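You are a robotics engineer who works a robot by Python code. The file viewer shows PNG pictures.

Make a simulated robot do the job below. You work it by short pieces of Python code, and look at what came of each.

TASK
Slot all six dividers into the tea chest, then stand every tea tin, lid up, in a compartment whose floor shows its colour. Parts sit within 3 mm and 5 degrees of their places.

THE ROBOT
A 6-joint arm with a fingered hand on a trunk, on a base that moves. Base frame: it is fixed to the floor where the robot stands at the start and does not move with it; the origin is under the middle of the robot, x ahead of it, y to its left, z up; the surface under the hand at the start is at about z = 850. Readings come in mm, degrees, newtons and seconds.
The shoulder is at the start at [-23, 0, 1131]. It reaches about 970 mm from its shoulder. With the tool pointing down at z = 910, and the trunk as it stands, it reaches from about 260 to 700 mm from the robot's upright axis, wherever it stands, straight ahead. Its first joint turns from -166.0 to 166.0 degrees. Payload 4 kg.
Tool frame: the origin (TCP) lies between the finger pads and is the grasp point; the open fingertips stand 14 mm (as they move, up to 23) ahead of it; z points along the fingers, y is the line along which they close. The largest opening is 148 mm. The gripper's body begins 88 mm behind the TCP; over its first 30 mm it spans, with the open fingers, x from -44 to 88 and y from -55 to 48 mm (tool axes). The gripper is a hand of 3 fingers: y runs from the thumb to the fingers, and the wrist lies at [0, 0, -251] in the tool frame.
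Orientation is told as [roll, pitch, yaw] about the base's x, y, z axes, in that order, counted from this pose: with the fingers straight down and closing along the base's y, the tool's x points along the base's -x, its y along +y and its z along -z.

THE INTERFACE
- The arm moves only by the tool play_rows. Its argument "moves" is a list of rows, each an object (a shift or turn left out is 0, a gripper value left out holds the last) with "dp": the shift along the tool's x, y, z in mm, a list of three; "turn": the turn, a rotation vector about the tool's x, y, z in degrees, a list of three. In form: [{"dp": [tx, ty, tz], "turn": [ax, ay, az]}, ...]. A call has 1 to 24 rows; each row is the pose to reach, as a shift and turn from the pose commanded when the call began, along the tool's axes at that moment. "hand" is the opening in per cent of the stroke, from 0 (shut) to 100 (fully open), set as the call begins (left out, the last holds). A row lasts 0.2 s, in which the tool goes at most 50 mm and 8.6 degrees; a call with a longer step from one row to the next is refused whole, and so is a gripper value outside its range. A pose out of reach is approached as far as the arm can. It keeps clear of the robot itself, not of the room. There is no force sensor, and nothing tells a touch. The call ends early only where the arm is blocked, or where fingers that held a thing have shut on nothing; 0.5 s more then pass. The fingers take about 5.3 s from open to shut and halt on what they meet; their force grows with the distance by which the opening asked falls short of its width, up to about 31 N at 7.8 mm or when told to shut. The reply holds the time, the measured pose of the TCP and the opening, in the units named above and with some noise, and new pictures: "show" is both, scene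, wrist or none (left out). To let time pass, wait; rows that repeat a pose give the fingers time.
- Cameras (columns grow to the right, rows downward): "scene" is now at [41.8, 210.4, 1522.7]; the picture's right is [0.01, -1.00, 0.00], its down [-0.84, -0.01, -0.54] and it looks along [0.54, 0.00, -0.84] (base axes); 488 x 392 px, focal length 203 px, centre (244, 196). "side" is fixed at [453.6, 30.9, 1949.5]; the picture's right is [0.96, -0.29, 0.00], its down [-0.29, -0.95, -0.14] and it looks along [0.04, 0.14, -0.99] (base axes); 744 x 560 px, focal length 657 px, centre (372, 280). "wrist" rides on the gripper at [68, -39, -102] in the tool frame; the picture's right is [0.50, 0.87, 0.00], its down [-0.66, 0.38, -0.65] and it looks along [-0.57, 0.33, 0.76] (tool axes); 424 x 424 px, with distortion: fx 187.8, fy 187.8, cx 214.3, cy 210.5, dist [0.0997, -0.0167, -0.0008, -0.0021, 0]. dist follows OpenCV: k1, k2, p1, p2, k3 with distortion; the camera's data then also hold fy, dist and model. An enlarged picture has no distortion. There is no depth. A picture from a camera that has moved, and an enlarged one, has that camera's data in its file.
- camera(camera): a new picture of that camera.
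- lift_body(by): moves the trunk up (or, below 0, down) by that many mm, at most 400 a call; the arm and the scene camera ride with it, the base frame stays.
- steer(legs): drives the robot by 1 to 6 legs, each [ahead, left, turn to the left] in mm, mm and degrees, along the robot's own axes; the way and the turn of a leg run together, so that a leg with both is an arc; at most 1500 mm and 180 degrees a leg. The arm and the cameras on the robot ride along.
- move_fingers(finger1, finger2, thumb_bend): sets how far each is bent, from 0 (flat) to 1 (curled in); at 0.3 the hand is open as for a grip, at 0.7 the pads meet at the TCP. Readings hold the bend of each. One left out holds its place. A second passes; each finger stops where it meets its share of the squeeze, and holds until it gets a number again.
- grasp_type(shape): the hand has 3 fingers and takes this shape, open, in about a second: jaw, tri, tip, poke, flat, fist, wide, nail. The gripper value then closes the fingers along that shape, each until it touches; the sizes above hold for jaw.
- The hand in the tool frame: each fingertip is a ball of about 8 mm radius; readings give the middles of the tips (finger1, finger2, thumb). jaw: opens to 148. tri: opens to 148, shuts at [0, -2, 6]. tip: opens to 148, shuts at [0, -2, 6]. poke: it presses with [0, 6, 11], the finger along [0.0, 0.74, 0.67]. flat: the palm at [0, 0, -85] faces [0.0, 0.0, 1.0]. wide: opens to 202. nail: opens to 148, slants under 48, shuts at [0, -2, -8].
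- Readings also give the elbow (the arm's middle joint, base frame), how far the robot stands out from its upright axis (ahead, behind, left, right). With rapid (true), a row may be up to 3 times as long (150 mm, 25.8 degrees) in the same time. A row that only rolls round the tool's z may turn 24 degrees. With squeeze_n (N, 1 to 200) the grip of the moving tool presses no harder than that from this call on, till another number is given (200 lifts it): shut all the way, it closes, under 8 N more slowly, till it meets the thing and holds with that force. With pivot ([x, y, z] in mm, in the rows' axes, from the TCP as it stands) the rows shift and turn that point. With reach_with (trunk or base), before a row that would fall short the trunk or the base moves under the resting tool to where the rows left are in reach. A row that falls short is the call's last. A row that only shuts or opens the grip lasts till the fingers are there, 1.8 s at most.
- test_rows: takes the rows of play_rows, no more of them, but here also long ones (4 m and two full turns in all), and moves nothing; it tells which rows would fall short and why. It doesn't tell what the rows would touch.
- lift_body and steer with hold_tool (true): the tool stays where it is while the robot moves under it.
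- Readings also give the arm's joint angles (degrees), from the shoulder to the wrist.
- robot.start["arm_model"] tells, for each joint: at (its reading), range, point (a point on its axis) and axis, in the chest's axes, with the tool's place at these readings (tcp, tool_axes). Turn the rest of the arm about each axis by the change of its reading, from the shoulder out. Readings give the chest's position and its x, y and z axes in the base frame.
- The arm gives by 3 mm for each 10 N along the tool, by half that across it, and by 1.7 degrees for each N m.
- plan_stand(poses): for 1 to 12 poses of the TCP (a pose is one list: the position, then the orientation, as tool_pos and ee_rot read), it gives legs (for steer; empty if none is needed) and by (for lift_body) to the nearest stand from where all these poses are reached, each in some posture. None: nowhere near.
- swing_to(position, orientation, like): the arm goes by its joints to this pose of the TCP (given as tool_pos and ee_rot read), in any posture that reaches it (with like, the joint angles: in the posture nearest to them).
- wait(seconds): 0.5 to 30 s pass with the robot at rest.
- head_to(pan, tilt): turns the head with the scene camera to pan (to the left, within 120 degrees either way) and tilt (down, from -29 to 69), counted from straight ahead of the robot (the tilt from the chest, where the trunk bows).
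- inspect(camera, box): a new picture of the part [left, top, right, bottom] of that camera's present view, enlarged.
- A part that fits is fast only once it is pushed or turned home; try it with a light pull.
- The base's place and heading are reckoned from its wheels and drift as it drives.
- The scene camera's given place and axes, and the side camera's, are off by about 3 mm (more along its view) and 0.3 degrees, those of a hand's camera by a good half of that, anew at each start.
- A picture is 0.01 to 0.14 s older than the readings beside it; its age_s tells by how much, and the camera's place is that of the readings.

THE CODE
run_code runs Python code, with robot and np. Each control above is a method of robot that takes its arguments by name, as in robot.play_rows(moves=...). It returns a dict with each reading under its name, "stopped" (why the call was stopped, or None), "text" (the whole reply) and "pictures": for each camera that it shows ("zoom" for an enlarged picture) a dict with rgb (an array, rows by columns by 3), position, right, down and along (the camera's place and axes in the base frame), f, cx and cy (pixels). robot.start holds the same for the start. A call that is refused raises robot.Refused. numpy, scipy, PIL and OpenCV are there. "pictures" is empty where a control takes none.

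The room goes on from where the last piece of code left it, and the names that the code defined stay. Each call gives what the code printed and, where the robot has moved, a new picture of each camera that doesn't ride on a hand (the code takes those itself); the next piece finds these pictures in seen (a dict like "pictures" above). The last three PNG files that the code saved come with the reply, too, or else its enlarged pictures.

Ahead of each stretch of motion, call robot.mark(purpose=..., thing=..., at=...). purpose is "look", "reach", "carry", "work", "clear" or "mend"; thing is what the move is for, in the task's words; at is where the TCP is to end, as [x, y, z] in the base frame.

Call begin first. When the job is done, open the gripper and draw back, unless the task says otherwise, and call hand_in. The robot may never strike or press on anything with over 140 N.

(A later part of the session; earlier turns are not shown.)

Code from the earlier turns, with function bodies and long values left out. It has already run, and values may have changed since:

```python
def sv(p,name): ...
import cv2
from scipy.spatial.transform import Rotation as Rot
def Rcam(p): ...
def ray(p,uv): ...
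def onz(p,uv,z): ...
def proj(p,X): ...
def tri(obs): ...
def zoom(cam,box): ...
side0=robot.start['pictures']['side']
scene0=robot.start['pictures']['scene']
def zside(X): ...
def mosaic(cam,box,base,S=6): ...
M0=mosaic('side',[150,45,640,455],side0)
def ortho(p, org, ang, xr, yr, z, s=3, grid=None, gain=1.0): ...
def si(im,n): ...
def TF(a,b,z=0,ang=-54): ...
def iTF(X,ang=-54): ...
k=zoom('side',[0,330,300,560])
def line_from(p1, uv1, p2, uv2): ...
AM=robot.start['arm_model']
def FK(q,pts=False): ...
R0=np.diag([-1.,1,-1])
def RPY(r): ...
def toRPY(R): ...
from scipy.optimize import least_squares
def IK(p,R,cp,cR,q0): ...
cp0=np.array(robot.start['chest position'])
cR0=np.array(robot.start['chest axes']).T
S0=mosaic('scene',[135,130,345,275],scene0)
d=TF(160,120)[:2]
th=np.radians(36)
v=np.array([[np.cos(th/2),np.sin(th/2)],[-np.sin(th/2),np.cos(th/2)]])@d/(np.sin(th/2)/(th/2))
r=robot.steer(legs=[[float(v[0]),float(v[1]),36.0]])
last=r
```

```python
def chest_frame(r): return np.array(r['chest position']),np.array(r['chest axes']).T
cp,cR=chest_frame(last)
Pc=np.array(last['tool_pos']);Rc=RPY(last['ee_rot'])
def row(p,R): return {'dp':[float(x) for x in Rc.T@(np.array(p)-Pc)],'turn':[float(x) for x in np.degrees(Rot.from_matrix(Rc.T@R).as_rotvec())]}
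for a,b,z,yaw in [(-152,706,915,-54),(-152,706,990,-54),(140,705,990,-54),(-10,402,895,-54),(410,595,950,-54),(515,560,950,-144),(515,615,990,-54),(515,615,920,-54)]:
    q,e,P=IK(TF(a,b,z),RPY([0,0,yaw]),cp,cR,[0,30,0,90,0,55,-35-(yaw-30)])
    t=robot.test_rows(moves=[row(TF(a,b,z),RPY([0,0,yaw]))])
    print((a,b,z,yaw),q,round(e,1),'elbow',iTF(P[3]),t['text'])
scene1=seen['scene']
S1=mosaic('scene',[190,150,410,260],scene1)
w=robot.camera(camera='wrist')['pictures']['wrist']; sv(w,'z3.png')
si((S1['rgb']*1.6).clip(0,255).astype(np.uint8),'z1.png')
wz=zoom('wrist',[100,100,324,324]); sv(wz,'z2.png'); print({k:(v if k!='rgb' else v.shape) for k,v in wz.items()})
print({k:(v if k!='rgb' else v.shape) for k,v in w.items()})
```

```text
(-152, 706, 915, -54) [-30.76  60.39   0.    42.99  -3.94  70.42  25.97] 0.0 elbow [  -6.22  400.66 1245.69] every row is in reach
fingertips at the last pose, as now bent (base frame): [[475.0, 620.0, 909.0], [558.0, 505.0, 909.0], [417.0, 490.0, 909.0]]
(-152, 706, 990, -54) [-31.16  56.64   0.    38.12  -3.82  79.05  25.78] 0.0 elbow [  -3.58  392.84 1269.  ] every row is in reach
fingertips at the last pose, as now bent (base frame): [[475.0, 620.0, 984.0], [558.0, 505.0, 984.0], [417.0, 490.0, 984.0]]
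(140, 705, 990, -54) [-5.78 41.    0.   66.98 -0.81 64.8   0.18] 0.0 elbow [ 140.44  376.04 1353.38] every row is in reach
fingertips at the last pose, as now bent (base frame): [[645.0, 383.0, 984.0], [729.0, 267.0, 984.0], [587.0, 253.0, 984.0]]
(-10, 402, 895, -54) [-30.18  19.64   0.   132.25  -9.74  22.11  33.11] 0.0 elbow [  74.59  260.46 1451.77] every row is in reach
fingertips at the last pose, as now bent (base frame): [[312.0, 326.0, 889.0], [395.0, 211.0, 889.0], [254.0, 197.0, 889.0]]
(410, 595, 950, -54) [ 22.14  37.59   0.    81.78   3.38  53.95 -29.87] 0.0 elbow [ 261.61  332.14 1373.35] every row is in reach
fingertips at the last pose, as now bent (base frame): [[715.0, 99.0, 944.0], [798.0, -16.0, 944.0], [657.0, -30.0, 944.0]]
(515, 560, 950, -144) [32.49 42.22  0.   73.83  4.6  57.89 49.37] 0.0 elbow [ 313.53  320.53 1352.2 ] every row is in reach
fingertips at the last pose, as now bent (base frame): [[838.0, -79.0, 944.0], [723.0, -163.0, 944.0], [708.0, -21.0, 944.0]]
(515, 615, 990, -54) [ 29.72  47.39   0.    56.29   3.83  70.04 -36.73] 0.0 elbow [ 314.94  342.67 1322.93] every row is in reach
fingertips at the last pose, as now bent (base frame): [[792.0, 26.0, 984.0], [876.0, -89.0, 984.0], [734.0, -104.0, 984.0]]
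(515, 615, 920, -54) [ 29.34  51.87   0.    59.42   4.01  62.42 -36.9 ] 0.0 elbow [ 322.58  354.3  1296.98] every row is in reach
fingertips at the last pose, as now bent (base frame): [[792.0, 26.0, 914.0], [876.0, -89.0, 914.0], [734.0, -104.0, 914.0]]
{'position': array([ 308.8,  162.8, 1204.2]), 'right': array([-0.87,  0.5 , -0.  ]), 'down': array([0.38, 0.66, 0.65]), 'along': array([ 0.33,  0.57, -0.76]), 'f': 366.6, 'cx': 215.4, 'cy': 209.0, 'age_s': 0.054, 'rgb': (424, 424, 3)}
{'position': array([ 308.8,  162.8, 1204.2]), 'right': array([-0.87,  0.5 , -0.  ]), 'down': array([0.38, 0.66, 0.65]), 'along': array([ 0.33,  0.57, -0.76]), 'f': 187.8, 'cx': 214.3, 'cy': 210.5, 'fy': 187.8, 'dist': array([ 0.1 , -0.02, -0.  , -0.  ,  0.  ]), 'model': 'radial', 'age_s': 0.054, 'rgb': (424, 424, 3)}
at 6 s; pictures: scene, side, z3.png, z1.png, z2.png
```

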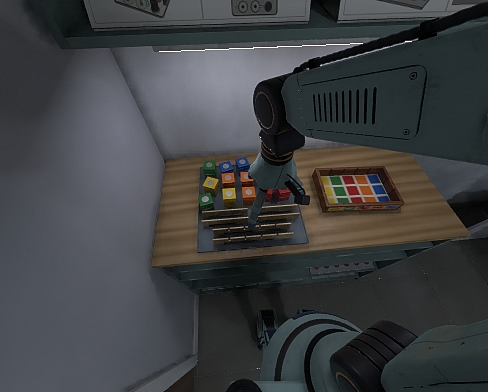

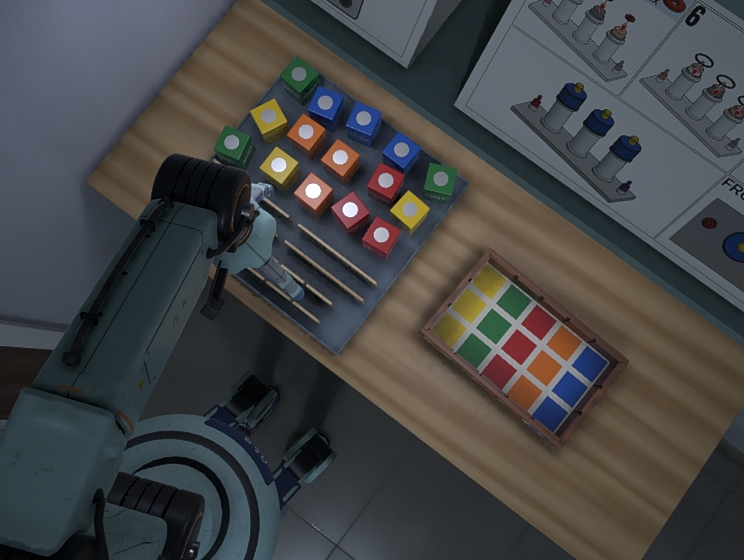

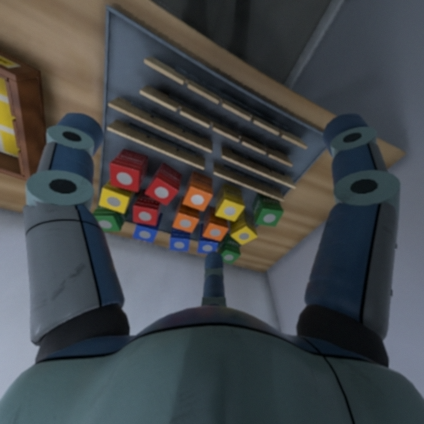

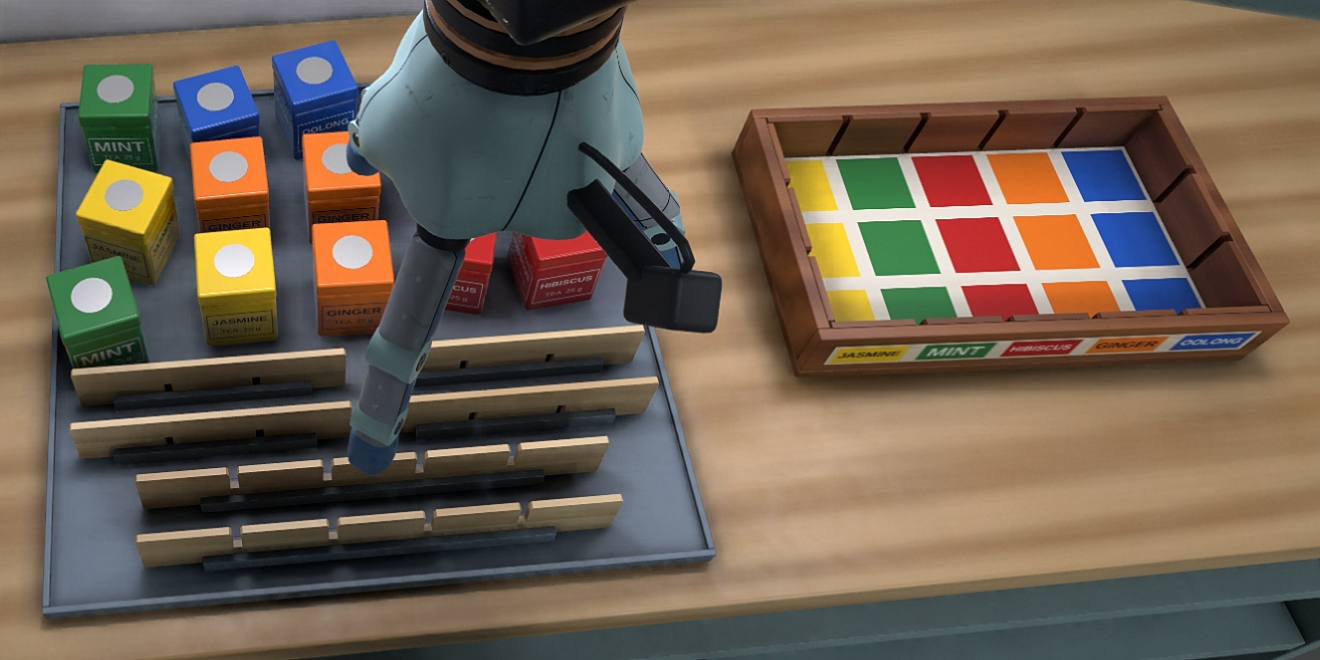

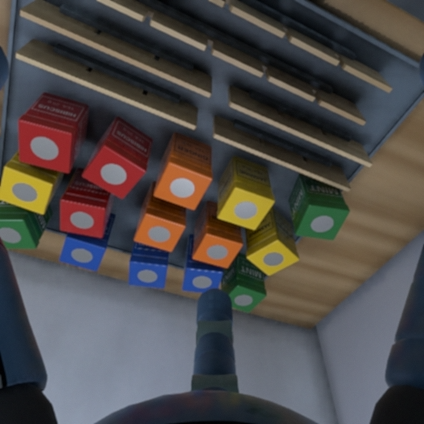

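```python
import time, os
def wmosaic(box=(0,0,424,320),S=4):
    l,t,r,b=box; tw=int(424/S); f=187.8*S
    P={'f':f,'cx':(214.3-l)*S,'cy':(210.5-t)*S}
    out=np.zeros((int((b-t)*S),int((r-l)*S),3),np.float32); wt=np.zeros(out.shape[:2],np.float32); zs=[]
    nx=max(1,int(np.ceil((r-l-10)/(tw-10)))); ny=max(1,int(np.ceil((b-t-10)/(tw-10))))
    for x0 in np.linspace(l,max(l,r-tw),nx):
        for y0 in np.linspace(t,max(t,b-tw),ny):
            z=zoom('wrist',[round(x0),round(y0),round(x0)+tw,round(y0)+tw]); zs.append(z); s=f/z['f']
            M=np.array([[s,0,P['cx']-s*(z['cx']-.5)],[0,s,P['cy']-s*(z['cy']-.5)]])
            out+=cv2.warpAffine(z['rgb'].astype(np.float32),M,out.shape[1::-1]); wt+=cv2.warpAffine(np.ones((424,424),np.float32),M,out.shape[1::-1])
    for k in ('position','right','down','along'): P[k]=np.mean([z[k] for z in zs],0)
    P['sd']=np.std([z['position'] for z in zs],0)
    P['rgb']=(out/np.maximum(wt,1e-3)[...,None]).clip(0,255).astype(np.uint8); P['kind']='wrist'
    return P
t0=time.time(); W1=wmosaic(); print(time.time()-t0,W1['sd'],list(W1['position']),list(W1['along']))
for P,k in ((M0,'side'),(S0,'scene0'),(S1,'scene')):
    P['cx']-=.5;P['cy']-=.5;P['kind']=k
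r=robot.camera(camera='wrist'); print(r.keys(),r['text'])
si((W1['rgb']*1.4).clip(0,255).astype(np.uint8),'z1.png')
```

```text
17.41838526725769 [0. 0. 0.] [np.float64(308.80000000000007), np.float64(162.80000000000004), np.float64(1204.2000000000003)] [np.float64(0.3254000000000001), np.float64(0.5662000000000001), np.float64(-0.7573000000000003)]
dict_keys(['stopped', 'text', 'taken', 'pictures']) taken
at 6 s; pictures: z1.png
```

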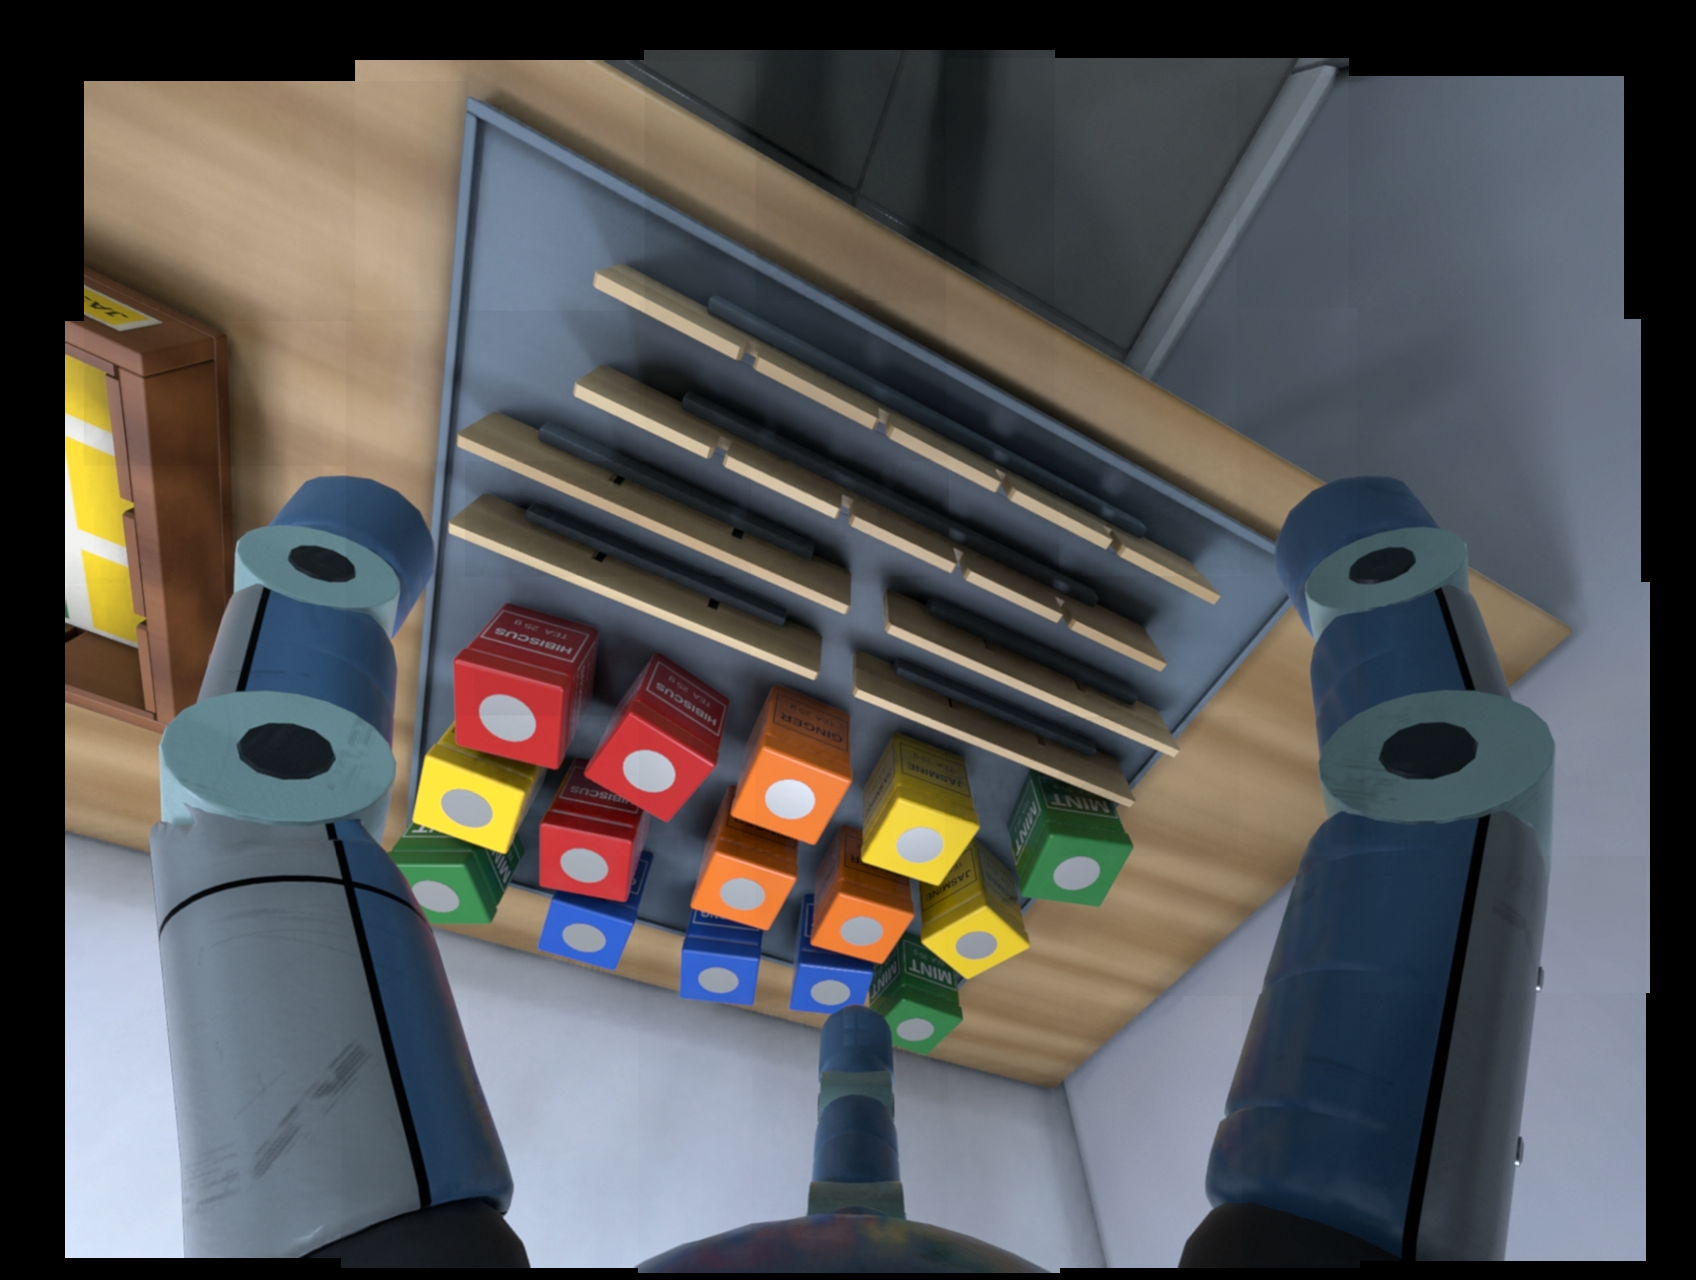

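```python
from scipy import ndimage as ndi
def blob(p,X,half,area,white,s=4,ang=-54,tol=.15):
    im=ortho(p,X,ang,(-half,half),(-half,half),X[2],s).astype(np.float32)
    im=cv2.GaussianBlur(im,(0,0),1.2)
    mx=im.max(2);mn=im.min(2);sat=(mx-mn)/(mx+1)
    m=((sat<.22)&(mx>55)) if white else (sat>.42)
    m=ndi.binary_opening(m,iterations=3)
    lab,n=ndi.label(m);best=None
    for i in range(1,n+1):
        mm=ndi.binary_fill_holes(lab==i);A=mm.sum()/s/s
        if abs(A/area-1)>.35: continue
        # refine at the half level of the min channel
        inn=ndi.binary_erosion(mm,iterations=6);ring=ndi.binary_dilation(mm,iterations=10)&~ndi.binary_dilation(mm,iterations=6)
        g=lambda k:cv2.GaussianBlur(mn*k,(0,0),14)/(cv2.GaussianBlur(k.astype(np.float32),(0,0),14)+1e-6)
        gi,go=g(inn),g(ring)
        w=np.where(inn,1,np.where(ndi.binary_dilation(mm,iterations=6),((mn-go)/(gi-go+1e-6))>.5,0))
        A=w.sum()/s/s
        if abs(A/area-1)>tol: continue
        cy,cx=ndi.center_of_mass(w);d=np.array([cx/s-half,half-cy/s])
        if best is None or np.linalg.norm(d)<np.linalg.norm(best[0]): best=(d,A)
    if best is None: return None
    Y=np.array(X)+TF(*best[0],0,ang); return proj(p,Y),Y,best[1]
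tpx=[('g',169,106),('b',356,144),('b',546,97),('b',778,113),('g',1007,116),('y',183,356),('o',371,311),('o',574,313),('r',809,274),('y',980,317),('g',126,560),('y',369,514),('o',572,516),('r',762,484),('r',946,492)]
tcol=[t[0] for t in tpx]
tins0=np.array([onz(M0,proj(M0,TF(-220+u/2.8,750-v/2.8,901)),924.5) for _,u,v in tpx])
cells=[(i,j) for i in range(-2,3) for j in (-1,0,1)]
def cellp(ch,i,j): return np.array([ch[0],ch[1],0])+TF(i*ch[4],j*ch[4],ch[2],ch[3])
ch0=np.array([699.3,2.8,858,-57.2,53.])
def detect(P,tins,ch,ti=range(15),ci=range(15),Pc_=None):
    o=[];Q=Pc_ or P
    for k in ti:
        b=blob(Q,tins[k],30,452,True)
        if b: o.append(('t',k,b[0],b[2]))
    for k in ci:
        b=blob(Q,cellp(ch,*cells[k]),40,43*43,False,ang=ch[3],tol=.06)
        if b: o.append(('c',k,b[0],b[2]))
    return o
for P in (M0,S0,S1,W1):
    P['obs']=detect(P,tins0,ch0); print(P['kind'],[(o[0],o[1],int(o[3])) for o in P['obs']])
```

```text
side [('t', 0, 454), ('t', 1, 454), ('t', 2, 454), ('t', 3, 453), ('t', 4, 453), ('t', 5, 461), ('t', 6, 460), ('t', 7, 458), ('t', 8, 454), ('t', 9, 459), ('t', 10, 453), ('t', 11, 459), ('t', 12, 455), ('t', 13, 454), ('t', 14, 454), ('c', 0, 1795), ('c', 1, 1861), ('c', 2, 1859), ('c', 4, 1860), ('c', 5, 1869), ('c', 6, 1803), ('c', 7, 1859), ('c', 8, 1859), ('c', 9, 1819), ('c', 10, 1869), ('c', 11, 1869), ('c', 12, 1794), ('c', 13, 1870), ('c', 14, 1870)]
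scene0 [('t', 0, 447), ('t', 1, 451), ('t', 2, 450), ('t', 3, 449), ('t', 4, 447), ('t', 5, 443), ('t', 6, 445), ('t', 7, 443), ('t', 8, 450), ('t', 9, 426), ('t', 10, 448), ('t', 11, 444), ('t', 12, 446), ('t', 13, 447), ('t', 14, 450), ('c', 13, 1785)]
scene [('t', 0, 447), ('t', 1, 448), ('t', 2, 445), ('t', 5, 442), ('t', 6, 449), ('t', 10, 447), ('t', 11, 445), ('t', 12, 446), ('c', 4, 1844), ('c', 5, 1856), ('c', 7, 1854), ('c', 8, 1858), ('c', 10, 1863), ('c', 11, 1855), ('c', 13, 1854), ('c', 14, 1858)]
wrist [('t', 0, 427), ('t', 1, 423), ('t', 2, 422), ('t', 3, 423), ('t', 4, 426), ('t', 5, 433), ('t', 6, 437), ('t', 7, 438), ('t', 8, 436), ('t', 9, 436), ('t', 10, 428), ('t', 11, 439), ('t', 12, 438), ('t', 13, 435), ('t', 14, 435)]
at 6 s; pictures: none, as the robot has not moved
```

```python
M0['obs']=[o for o in M0['obs'] if o[0]=='t' or o[3]>1850]
S0['obs']=[o for o in S0['obs'] if o[0]=='t' and o[1]!=9]
def corr(P,d):
    R=Rcam(P); U,_,Vt=np.linalg.svd(R); R=U@Vt
    R2=Rot.from_rotvec(np.radians(d[3:6])).as_matrix().T@R
    Q=dict(P);Q['position']=np.array(P['position'])+R.T@d[:3];Q['right'],Q['down'],Q['along']=R2;return Q
def odo(P,o):
    Rz=Rot.from_euler('z',o[2],degrees=True).as_matrix();c=np.array([154,-58,0.]);Q=dict(P)
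    Q['position']=Rz@(P['position']-c)+c+[o[0],o[1],0]
    for k in ('right','down','along'): Q[k]=Rz@P[k]
    return Q
CAL=np.zeros(21)
def fix(P,cal=None,own=None):
    cal=CAL if cal is None else cal;k=P['kind']
    own=P.get('own',np.zeros(6)) if own is None else own
    if k=='side': return odo(corr(P,cal[0:6]),cal[18:21])
    if k=='scene0': return odo(corr(P,cal[6:12]+own),cal[18:21])
    if k=='scene': return corr(P,cal[6:12]+own)
    return corr(P,cal[12:18]+own)
prior=np.r_[3,3,5,.3,.3,.3, 3,3,5,.3,.3,.3, 1.7,1.7,2.8,.17,.17,.17, 8,8,1.]
def BA(views,tins,ch,verbose=True):
    global CAL
    x0=np.r_[CAL,tins[:,:2].ravel(),tins[0,2],ch,np.zeros(6*len(views))]
    def un(x): return x[:21],np.c_[x[21:51].reshape(15,2),np.full(15,x[51])],x[52:57],x[57:].reshape(-1,6)
    def f(x,rep=False):
        cal,T,c,own=un(x);res=[cal/prior,(own/[.3,.3,.3,.06,.06,.06]).ravel()]
        for P,o in zip(views,own):
            Q=fix(P,cal,o);X=np.array([T[k] if t=='t' else cellp(c,*cells[k]) for t,k,_,_ in P['obs']])
            e=np.atleast_2d(proj(Q,X))-np.array([ob[2] for ob in P['obs']]);res.append(e.ravel()/.4)
            if rep: print(P['kind'],len(X),'rms px %.2f max %.2f'%(np.sqrt((e**2).mean()),abs(e).max()),o)
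        return np.concatenate(res)
    s=least_squares(f,x0,loss='soft_l1',f_scale=2.);cal,T,c,own=un(s.x);CAL=cal.copy()
    for P,o in zip(views,own): P['own']=o.copy()
    if verbose:
        f(s.x,True);sd=np.sqrt(np.diag(np.linalg.inv(s.jac.T@s.jac)))
        print('side',cal[:6],'scene',cal[6:12],'\nwrist',cal[12:18],'sd',sd[12:18],'odo',cal[18:]);print('tin z',T[0,2],sd[51],'sd xy',sd[45:47],'chest',c,sd[52:57])
    return T,c
VIEWS=[M0,S0,S1,W1]
tins,ch=BA(VIEWS,tins0,ch0)
print(np.array([iTF(t) for t in tins]))
ims=[ortho(fix(P),(0,0),-54,(-200,180),(385,520),900,4,20,1.4) for P in (M0,S1,W1)]
si(np.vstack(ims),'z1.png')
```

```text
side 25 rms px 0.10 max 0.32 [ 0.  0.  0. -0. -0. -0.]
scene0 14 rms px 0.04 max 0.08 [ 0.01  0.01  0.    0.    0.01 -0.  ]
scene 16 rms px 0.07 max 0.20 [-0.03 -0.01 -0.   -0.01 -0.   -0.  ]
wrist 15 rms px 0.03 max 0.07 [-0.02 -0.02 -0.02 -0.    0.   -0.  ]
side [ 0.56 -1.12  1.57 -0.2   0.16  0.  ] scene [-1.84 -0.09  0.06 -0.19  0.13 -0.06] 
wrist [-0.63 -0.49 -1.6  -0.02  0.01 -0.02] sd [1.48 1.53 2.42 0.09 0.11 0.11] odo [-1.59  0.46  0.18]
tin z 914.315439416689 3.4533658323216896 sd xy [1.97 2.29] chest [701.11   1.79 853.72 -56.99  53.3 ] [3.27 2.24 3.97 0.15 0.35]
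[[-151.87  705.32  914.32]
 [ -86.49  692.35  914.32]
 [ -19.7   709.1   914.32]
 [  62.02  703.95  914.32]
 [ 142.36  703.25  914.32]
 [-146.94  617.53  914.32]
 [ -81.08  633.56  914.32]
 [  -9.78  633.11  914.32]
 [  72.78  647.04  914.32]
 [ 132.86  632.21  914.32]
 [-166.53  545.88  914.32]
 [ -81.58  562.27  914.32]
 [ -10.29  561.81  914.32]
 [  56.42  573.39  914.32]
 [ 121.28  570.71  914.32]]
at 6 s; pictures: z1.png
```

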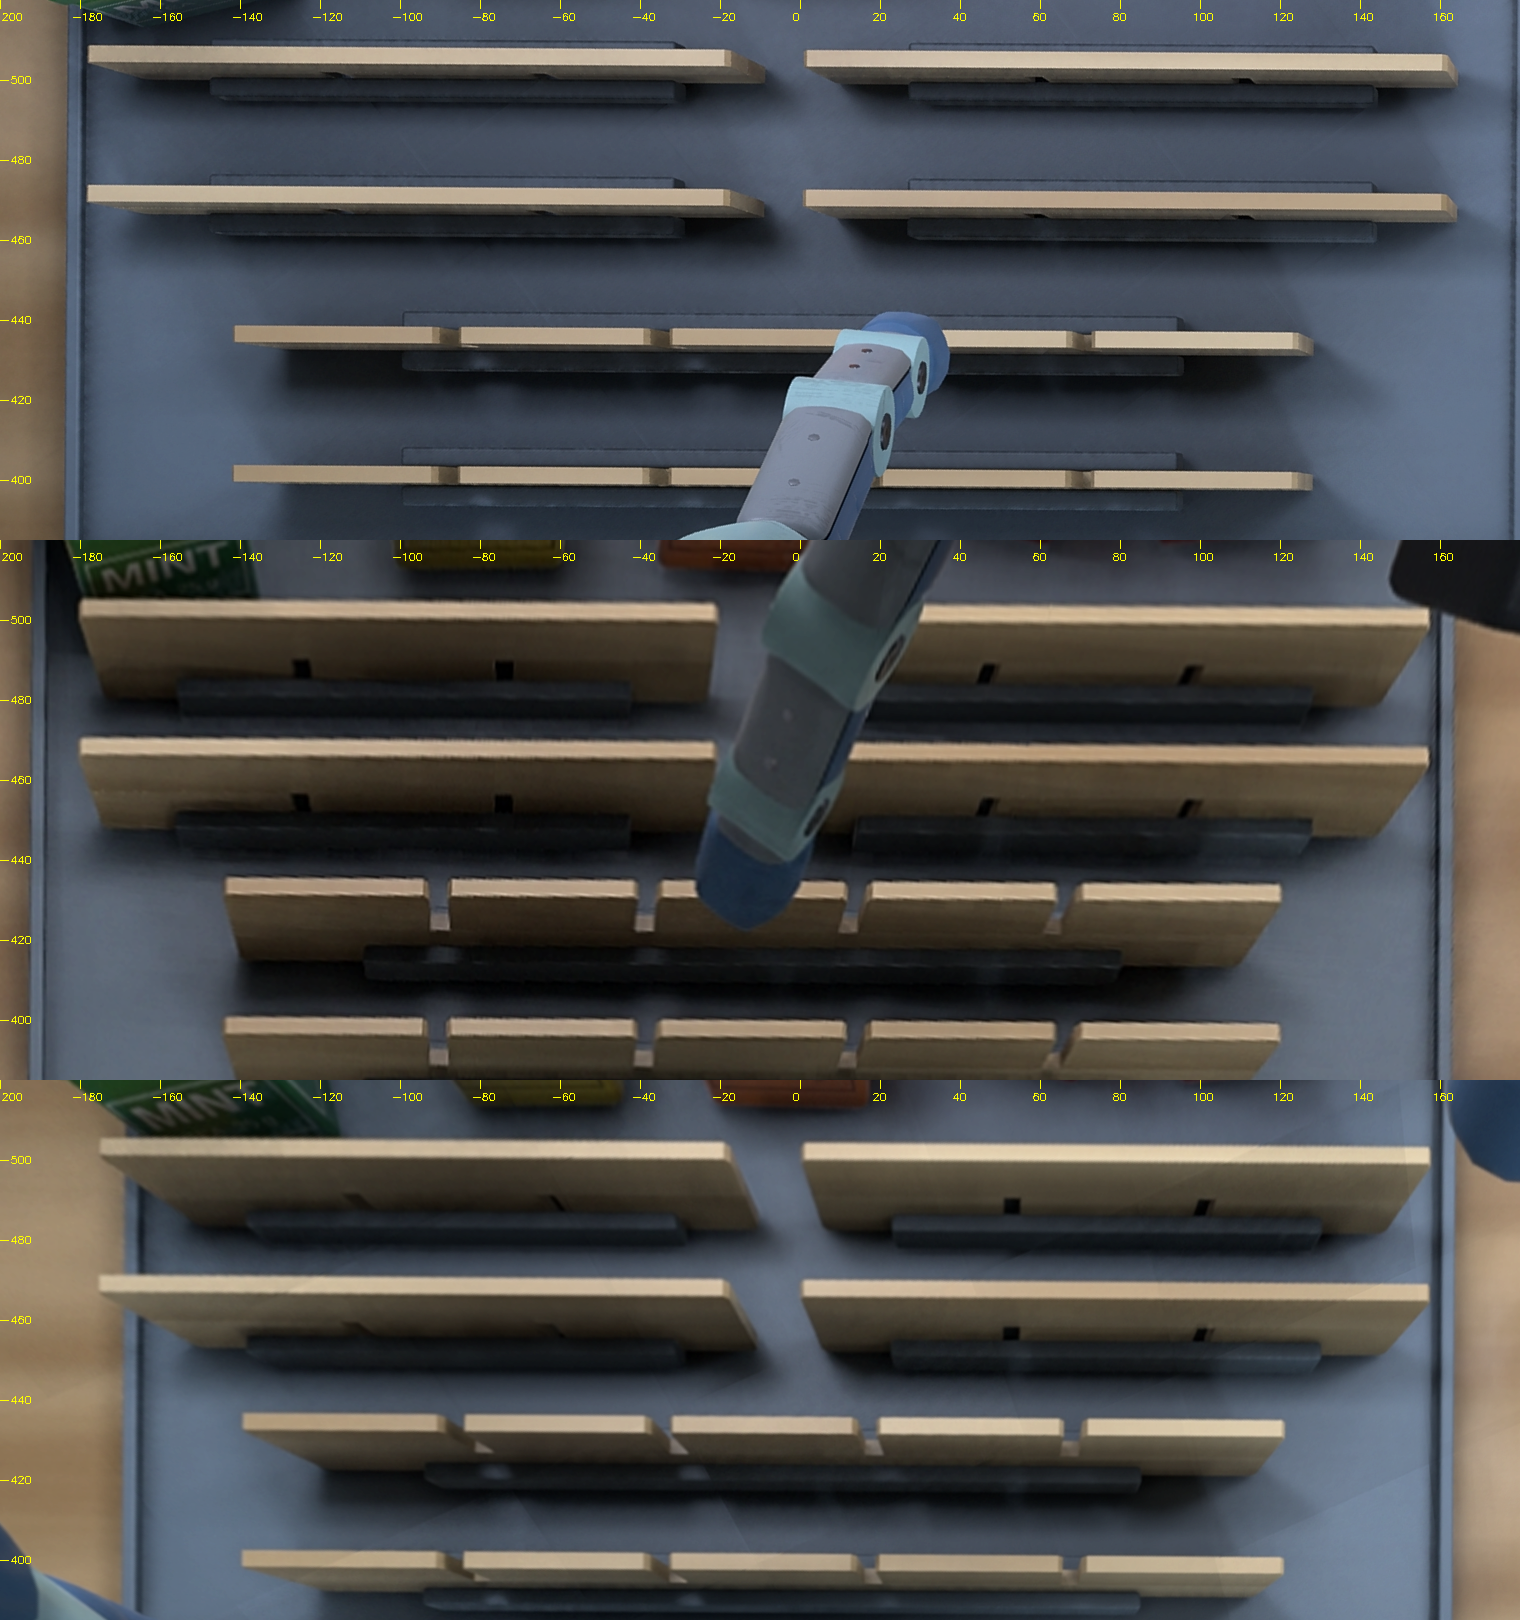

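```python
PITCH=ch[4]
def div_segs(L,H,long,T=4.,nw=5.5,pitch=None,bottom=True):
    # origin: middle of the top edge, x along, z up. returns (A,B,n1,n2)
    pitch=pitch or PITCH
    if long:
        pr=[(-L/2,-H),(-L/2,0)]
        for c in np.array([-1.5,-.5,.5,1.5])*pitch: pr+=[(c-nw/2,0),(c-nw/2,-H/2),(c+nw/2,-H/2),(c+nw/2,0)]
        pr+=[(L/2,0),(L/2,-H)]
    else:
        pr=[(-L/2,-H),(-L/2,0),(L/2,0),(L/2,-H)]
        for c in np.array([.5,-.5])*pitch: pr+=[(c+nw/2,-H),(c+nw/2,-H/2),(c-nw/2,-H/2),(c-nw/2,-H)]
    n=len(pr);N=[];S=[]
    for i in range(n):
        d=np.subtract(pr[(i+1)%n],pr[i]);d=d/np.linalg.norm(d);N.append([-d[1],0,d[0]])
    for i in range(n):
        a,b=pr[i],pr[(i+1)%n]
        for s in (-1,1): S.append(([a[0],s*T/2,a[1]],[b[0],s*T/2,b[1]],N[i],[0,s,0]))
        if abs(a[1]+H/2)>1: S.append(([a[0],-T/2,a[1]],[a[0],T/2,a[1]],N[i],N[i-1]))
    return np.array(S,float)
def samp_index(S,step=2.,margin=1.):
    I=[];U=[]
    for i,s in enumerate(S):
        l=np.linalg.norm(s[1]-s[0]);n=max(2,int(l/step))
        for u in np.linspace(margin/l,1-margin/l,n): I.append(i);U.append(u)
    return np.array(I),np.array(U)
def xf(S,p,R):
    S=S@R.T;S[:,:2]+=p;return S
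def measure(Q,S,I,U,w,keep=None,thr=4.):
    X=S[I,0]+(S[I,1]-S[I,0])*U[:,None];v=Q['position']-X;dist=np.linalg.norm(v,axis=1);v/=dist[:,None]
    ok=((v*S[I,2]).sum(1)>.03)|((v*S[I,3]).sum(1)>.03);ok&=(-v@Q['along'])>.3
    t=S[I,1]-S[I,0];t/=np.linalg.norm(t,axis=1)[:,None]
    uv=proj(Q,X);d=proj(Q,X+.1*t)-uv;d/=np.linalg.norm(d,axis=1)[:,None];n=np.c_[-d[:,1],d[:,0]]
    if 'sm' not in Q: Q['sm']=cv2.GaussianBlur(Q['rgb'].astype(np.float32),(0,0),.8)
    H_,W_=Q['rgb'].shape[:2];ok&=(uv[:,0]>w+2)&(uv[:,0]<W_-w-2)&(uv[:,1]>w+2)&(uv[:,1]<H_-w-2)
    if keep is not None: ok&=keep(Q,X)
    ss=np.arange(-w-1,w+1.01,.5);pf=0
    for k in (-1.5,0,1.5):
        G=(uv[:,None]+ss[None,:,None]*n[:,None]+k*d[:,None]).astype(np.float32)
        pf=pf+cv2.remap(Q['sm'],G[...,0],G[...,1],cv2.INTER_LINEAR)/3
    ok&=pf.max(2).min(1)>1
    g=np.linalg.norm(pf[:,2:]-pf[:,:-2],axis=2);sc=ss[1:-1]
    pk=(g[:,1:-1]>=g[:,2:])&(g[:,1:-1]>=g[:,:-2])&(g[:,1:-1]>thr)
    score=pk*np.sqrt(g[:,1:-1])*np.exp(-.5*(sc[1:-1]/(.7*w))**2)
    j=score.argmax(1)+1;ok&=score.max(1)>0;r=np.arange(len(j))
    a,b,c=g[r,j-1],g[r,j],g[r,j+1];off=sc[j]+.25*(a-c)/np.minimum(a-2*b+c,-1e-6)
    return ok,uv+off[:,None]*n,n
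def efit(Qs,model,x0,sig,ws=(8,5,3,2),keep=None,step=2.,thr=4.,verbose=True,xprior=None):
    x=np.array(x0,float);xp=np.array(x0 if xprior is None else xprior,float);I,U=samp_index(model(x),step)
    for w in ws:
        ms=[measure(Q,model(x),I,U,w,keep,thr) for Q in Qs]
        def f(x):
            S=model(x);X=S[I,0]+(S[I,1]-S[I,0])*U[:,None]
            return np.concatenate([((proj(Q,X)-m)*n).sum(1)[ok] for Q,(ok,m,n) in zip(Qs,ms)]+[(x-xp)/sig*.5])
        s=least_squares(f,x,loss='cauchy',f_scale=max(.5,w/4));x=s.x
    sd=np.sqrt(np.diag(np.linalg.pinv(s.jac.T@s.jac)))
    e=s.fun[:-len(x)]
    if verbose: print(' n',[int(m[0].sum()) for m in ms],'med %.2f in %d'%(np.median(abs(e)),(abs(e)<.6).sum()),'x',x,'sd',sd)
    efit.score=int((abs(e)<.6).sum())
    return x
def draw(Q,S,im=None,col=(0,255,0),gain=1.4):
    im=(Q['rgb']*float(gain)).clip(0,255).astype(np.uint8) if im is None else im
    for s in S:
        v=Q['position']-(s[0]+s[1])/2
        if (v@s[2]>0 or v@s[3]>0) and ((s[:2]-Q['position'])@Q['along']).min()>10:
            a,b=proj(Q,s[:2]);cv2.line(im,tuple(int(k) for k in np.round(a*16)),tuple(int(k) for k in np.round(b*16)),col,1,cv2.LINE_AA,4)
    return im
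def Rz(a): return Rot.from_euler('z',a,degrees=True).as_matrix()
def Rxyz(r): return Rot.from_euler('xyz',r,degrees=True).as_matrix()
Qs=[fix(P) for P in (M0,S0,S1,W1)]
DIV=[]
im=None
for a,b,long in [(-10.6,401,1),(-10.6,435.5,1),(-101.5,472,0),(79.5,470.5,0),(-101.5,506.5,0),(79.5,505,0)]:
    mod=lambda x:xf(div_segs(x[5],x[6],long,x[7],x[8]),TF(x[0],x[1],x[2]),Rxyz([x[4],0,x[3]]))
    x=efit(Qs,mod,[a,b,890,-54.4,0,269 if long else 162,36,4,5.5],np.array([3,3,3,1,2,3,3,.5,.5]),ws=(4,3,2,2));DIV.append(x)
    im=draw(Qs[3],mod(x),im)
si(im[230:830,420:1260],'z1.png')
```

```text
n [338, 448, 515, 436] med 0.18 in 1435 x [-11.42 400.99 892.35 -54.39   0.19 268.6   41.36   4.25   5.11] sd [0.04 0.02 0.1  0.01 0.14 0.14 0.35 0.03 0.11]
 n [516, 403, 475, 418] med 0.13 in 1556 x [-11.15 436.2  892.2  -54.38   0.13 268.63  40.96   4.2    5.14] sd [0.04 0.02 0.08 0.01 0.06 0.13 0.3  0.03 0.1 ]
 n [322, 257, 274, 259] med 0.10 in 938 x [-101.27  471.94  892.24  -54.39    0.24  162.12   40.11    4.19    4.66] sd [0.06 0.03 0.09 0.02 0.13 0.13 0.33 0.03 0.21]
 n [337, 237, 249, 258] med 0.12 in 930 x [ 79.56 470.77 892.05 -54.4    0.42 162.23  40.7    4.19   4.73] sd [0.05 0.03 0.09 0.02 0.14 0.12 0.33 0.03 0.17]
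 n [312, 301, 299, 306] med 0.13 in 1078 x [-101.01  507.11  892.05  -54.4    -0.12  162.25   39.27    4.22    4.8 ] sd [0.06 0.03 0.09 0.02 0.09 0.14 0.27 0.04 0.2 ]
 n [332, 314, 255, 297] med 0.10 in 1012 x [ 79.74 503.88 891.79 -54.38  -0.07 162.32  39.47   0.     4.73] sd [0.05 0.03 0.08 0.02 0.09 0.11 0.28 0.03 0.15]
at 6 s; pictures: z1.png
```

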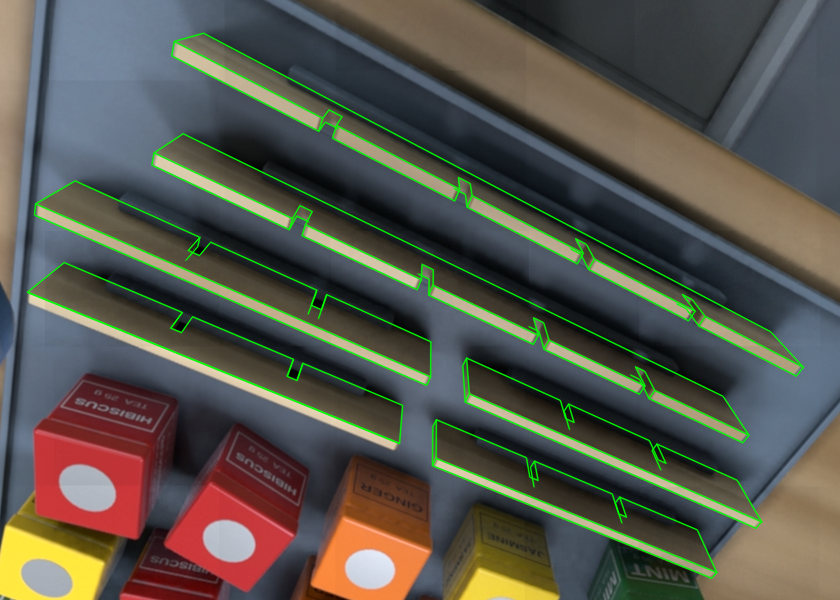

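```python
DIV[5][1]=505.95
from scipy.spatial.transform import Slerp
LOG=[]
def play(poses,**kw):
    global Pc,Rc,last
    r=robot.play_rows(moves=[row(p,R) for p,R in poses],**kw);last=r
    Pc,Rc=np.array(poses[-1][0],float),poses[-1][1]
    dR=np.degrees(Rot.from_matrix(RPY(r['ee_rot'])@Rc.T).as_rotvec())
    print('t',r['t'],'rows',len(poses),'pos',r['tool_pos'],'rot',r['ee_rot'],'err',np.array(r['tool_pos'])-Pc,dR,'open',r['opening'],r['bend'],r['fingertips'])
    LOG.append((Pc.copy(),Rc.copy(),r))
    if r['stopped']:
        print('STOPPED',r['text']);Pc=np.array(r['tool_pos']);Rc=RPY(r['ee_rot']);raise RuntimeError('stopped')
    return r
def path(pts,R1=None,v=40.,rad=25.,n=None,rs=(0,1),vend=None):
    # rounded polyline from the commanded pose, eased in and out
    R1=Rc if R1 is None else R1
    P=[Pc]+[np.array(p,float) for p in pts];D=[P[0]]
    rads=list(rad) if np.ndim(rad) else [rad]*len(P)
    for i in range(1,len(P)-1):
        a,b=P[i-1]-P[i],P[i+1]-P[i];la,lb=np.linalg.norm(a),np.linalg.norm(b)
        A=P[i]+a/la*min(rads[i-1],la*.5);B=P[i]+b/lb*min(rads[i-1],lb*.5)
        for t in np.linspace(0,1,12): D.append((1-t)**2*A+2*t*(1-t)*P[i]+t*t*B)
    D.append(P[-1]);D=np.array(D);s=np.r_[0,np.cumsum(np.linalg.norm(np.diff(D,axis=0),axis=1)+1e-9)]
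    sl=Slerp([0,1],Rot.from_matrix([Rc,R1]));N=n or 1
    while True:
        t=(np.arange(N)+.5)/N;w=np.minimum(1,np.minimum(t/.25,(1-t)/.3));u=np.cumsum(w)/w.sum()
        X=np.array([np.interp(u*s[-1],s,D[:,k]) for k in range(3)]).T
        Rs=sl(np.clip((u-rs[0])/(rs[1]-rs[0]),0,1))
        st=np.linalg.norm(np.diff(np.vstack([Pc,X]),axis=0),axis=1).max()
        Ra=Rot.concatenate([Rot.from_matrix([Rc]),Rs]);an=np.degrees((Ra[1:]*Ra[:-1].inv()).magnitude()).max()
        if (st<=v and an<=8.4) or N>60: break
        N+=1
    return list(zip(X,Rs.as_matrix()))
def go(pts,R1=None,v=40.,rad=25.,n=None,rs=(0,1),**kw):
    ps=path(pts,R1,v,rad,n,rs)
    while len(ps)>24: play(ps[:24],**kw);ps=ps[24:];kw={}
    return play(ps,**kw)
def mark(pu,th,at): robot.mark(purpose=pu,thing=th,at=[round(float(x),1) for x in at])
d=DIV[0];Rg=RPY([0,0,d[3]]);G=TF(d[0],d[1],d[2])+Rg@[0,3.3,0]
mark('reach','long divider',G-[0,0,6])
go([G+[0,0,34]],Rg,n=19,hand=18)
print(last['text'])
W2=wmosaic(); si((W2['rgb']*1.4).clip(0,255).astype(np.uint8),'z1.png')
```

```text
t 10.2 rows 19 pos [321.6, 247.5, 928.3] rot [0.0, -0.2, -54.3] err [1.22 0.64 1.95] [-0.16 -0.12  0.09] open 25.1 [0.63, 0.63, 0.63] [[18.3, 9.8, 5.8], [-17.6, 9.8, 6.4], [0.9, -21.4, 6.1]]
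t: 10.2
tool_pos: [321.6, 247.5, 928.3]
ee_rot: [0.0, -0.2, -54.3]
opening: 25.1
shape: jaw
bend: [0.63, 0.63, 0.63]
fingertips: [[18.3, 9.8, 5.8], [-17.6, 9.8, 6.4], [0.9, -21.4, 6.1]]
joint angles: [-30.4, 15.0, 0.0, 130.9, -7.9, 28.1, 31.5]
elbow: [240.8, 70.1, 1467.1]
joints allow a turn about the tool's z of: [140.0, -200.0]
trunk travel left (down, up): [-280.0, 37.0]
robot x, y, heading: [153.8, -58.3, 30.0]
stands out: [355.0, 274.0, 334.0, 260.0]
chest position: [112.5, -83.5, 1136.1]
chest axes: [[0.8582, 0.4975, -0.1265], [-0.5015, 0.8652, 0.0], [0.1094, 0.0634, 0.992]]
head pan, tilt: [0.4, 57.1]
at 10 s; pictures: scene, side, z1.png
```

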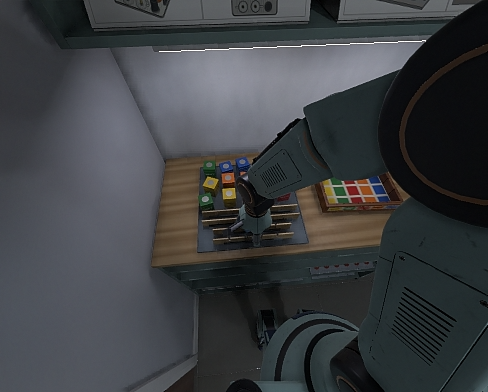

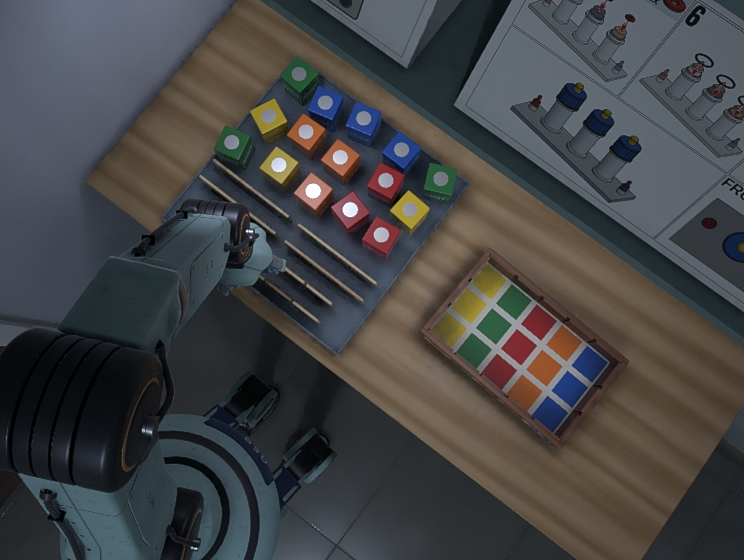

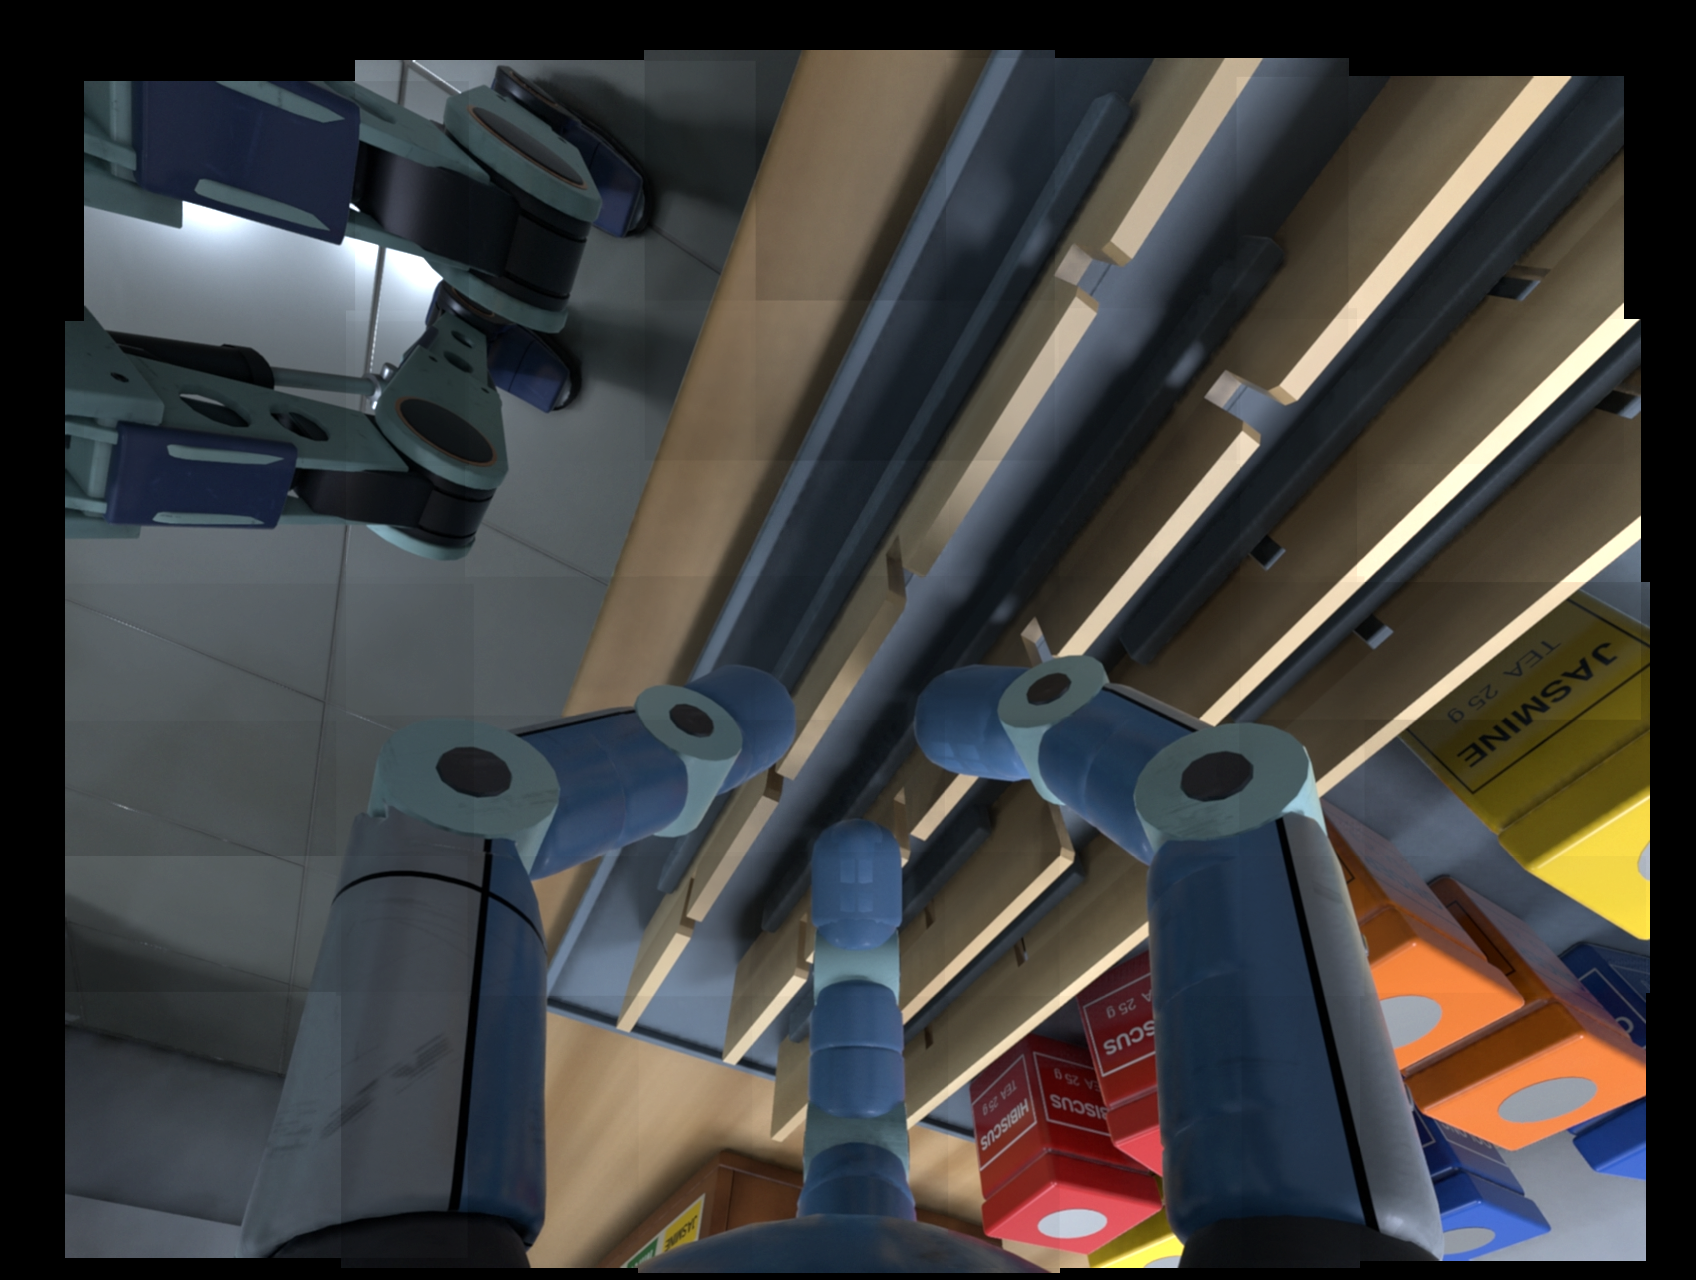

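```python
CR=np.array([[0.5,0.866,0],[-0.6555,0.3785,-0.6535],[-0.566,0.3268,0.757]])
u_,_,v_=np.linalg.svd(CR);CR=u_@v_;CO=np.array([68,-39,-101.6])
def toolpose(P):
    u_,_,v_=np.linalg.svd(Rcam(P));R=(u_@v_).T@CR;return np.array(P['position'])-R@CO,R
for P in (W1,W2): p,R=toolpose(P);print(p,toRPY(R))
print('cmd',Pc,toRPY(Rc))
def div_segs(L,H,long,T=4.1,nw=4.9,pitch=None,c=2.):
    pitch=pitch or PITCH
    if long:
        pr=[(-L/2,-H),(-L/2,0)]
        for k in np.array([-1.5,-.5,.5,1.5])*pitch: pr+=[(k-nw/2-.7,0),(k-nw/2,-4),(k-nw/2,-H/2),(k+nw/2,-H/2),(k+nw/2,-4),(k+nw/2+.7,0)]
        pr+=[(L/2,0),(L/2,-H)]
    else:
        pr=[(-L/2,-H),(-L/2,0),(L/2,0),(L/2,-H)]
        for k in np.array([.5,-.5])*pitch: pr+=[(k+nw/2,-H),(k+nw/2,-H/2),(k-nw/2,-H/2),(k-nw/2,-H)]
    n=len(pr);N=[];S=[]
    for i in range(n):
        d=np.subtract(pr[(i+1)%n],pr[i]);d=d/np.linalg.norm(d);N.append([-d[1],0,d[0]])
    for i in range(n):
        a,b=pr[i],pr[(i+1)%n]
        for s in (-1,1): S.append(([a[0],s*T/2,a[1]],[b[0],s*T/2,b[1]],N[i],[0,s,0]))
        if a[1]==0 or a[1]==-H: S.append(([a[0],-T/2,a[1]],[a[0],T/2,a[1]],N[i],N[i-1]))
    return np.array(S,float)
Q=fix(W2)
SD=np.concatenate([xf(div_segs(d[5],40.,i<2),TF(*d[:3]),Rz(d[3])) for i,d in enumerate(DIV)])
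im=draw(Q,SD)
p,R=toolpose(W2)
for t in last['fingertips']:
    X=p+R@t;uv=proj(Q,X);cv2.circle(im,tuple(int(k) for k in uv),int(8*Q['f']/np.linalg.norm(X-Q['position'])),(255,0,0),1)
si(im,'z1.png')
z=zoom('wrist',[255,45,326,116]);si(cv2.resize(z['rgb'],None,fx=2,fy=2,interpolation=cv2.INTER_CUBIC),'z2.png')
```

```text
[ 348.02  230.6  1102.55] [-0.02  0.03 30.12]
[320.96 247.29 927.12] [  0.02  -0.09 -54.32]
cmd [320.38 246.86 926.35] [  0.     0.   -54.39]
at 10 s; pictures: z1.png, z2.png
```

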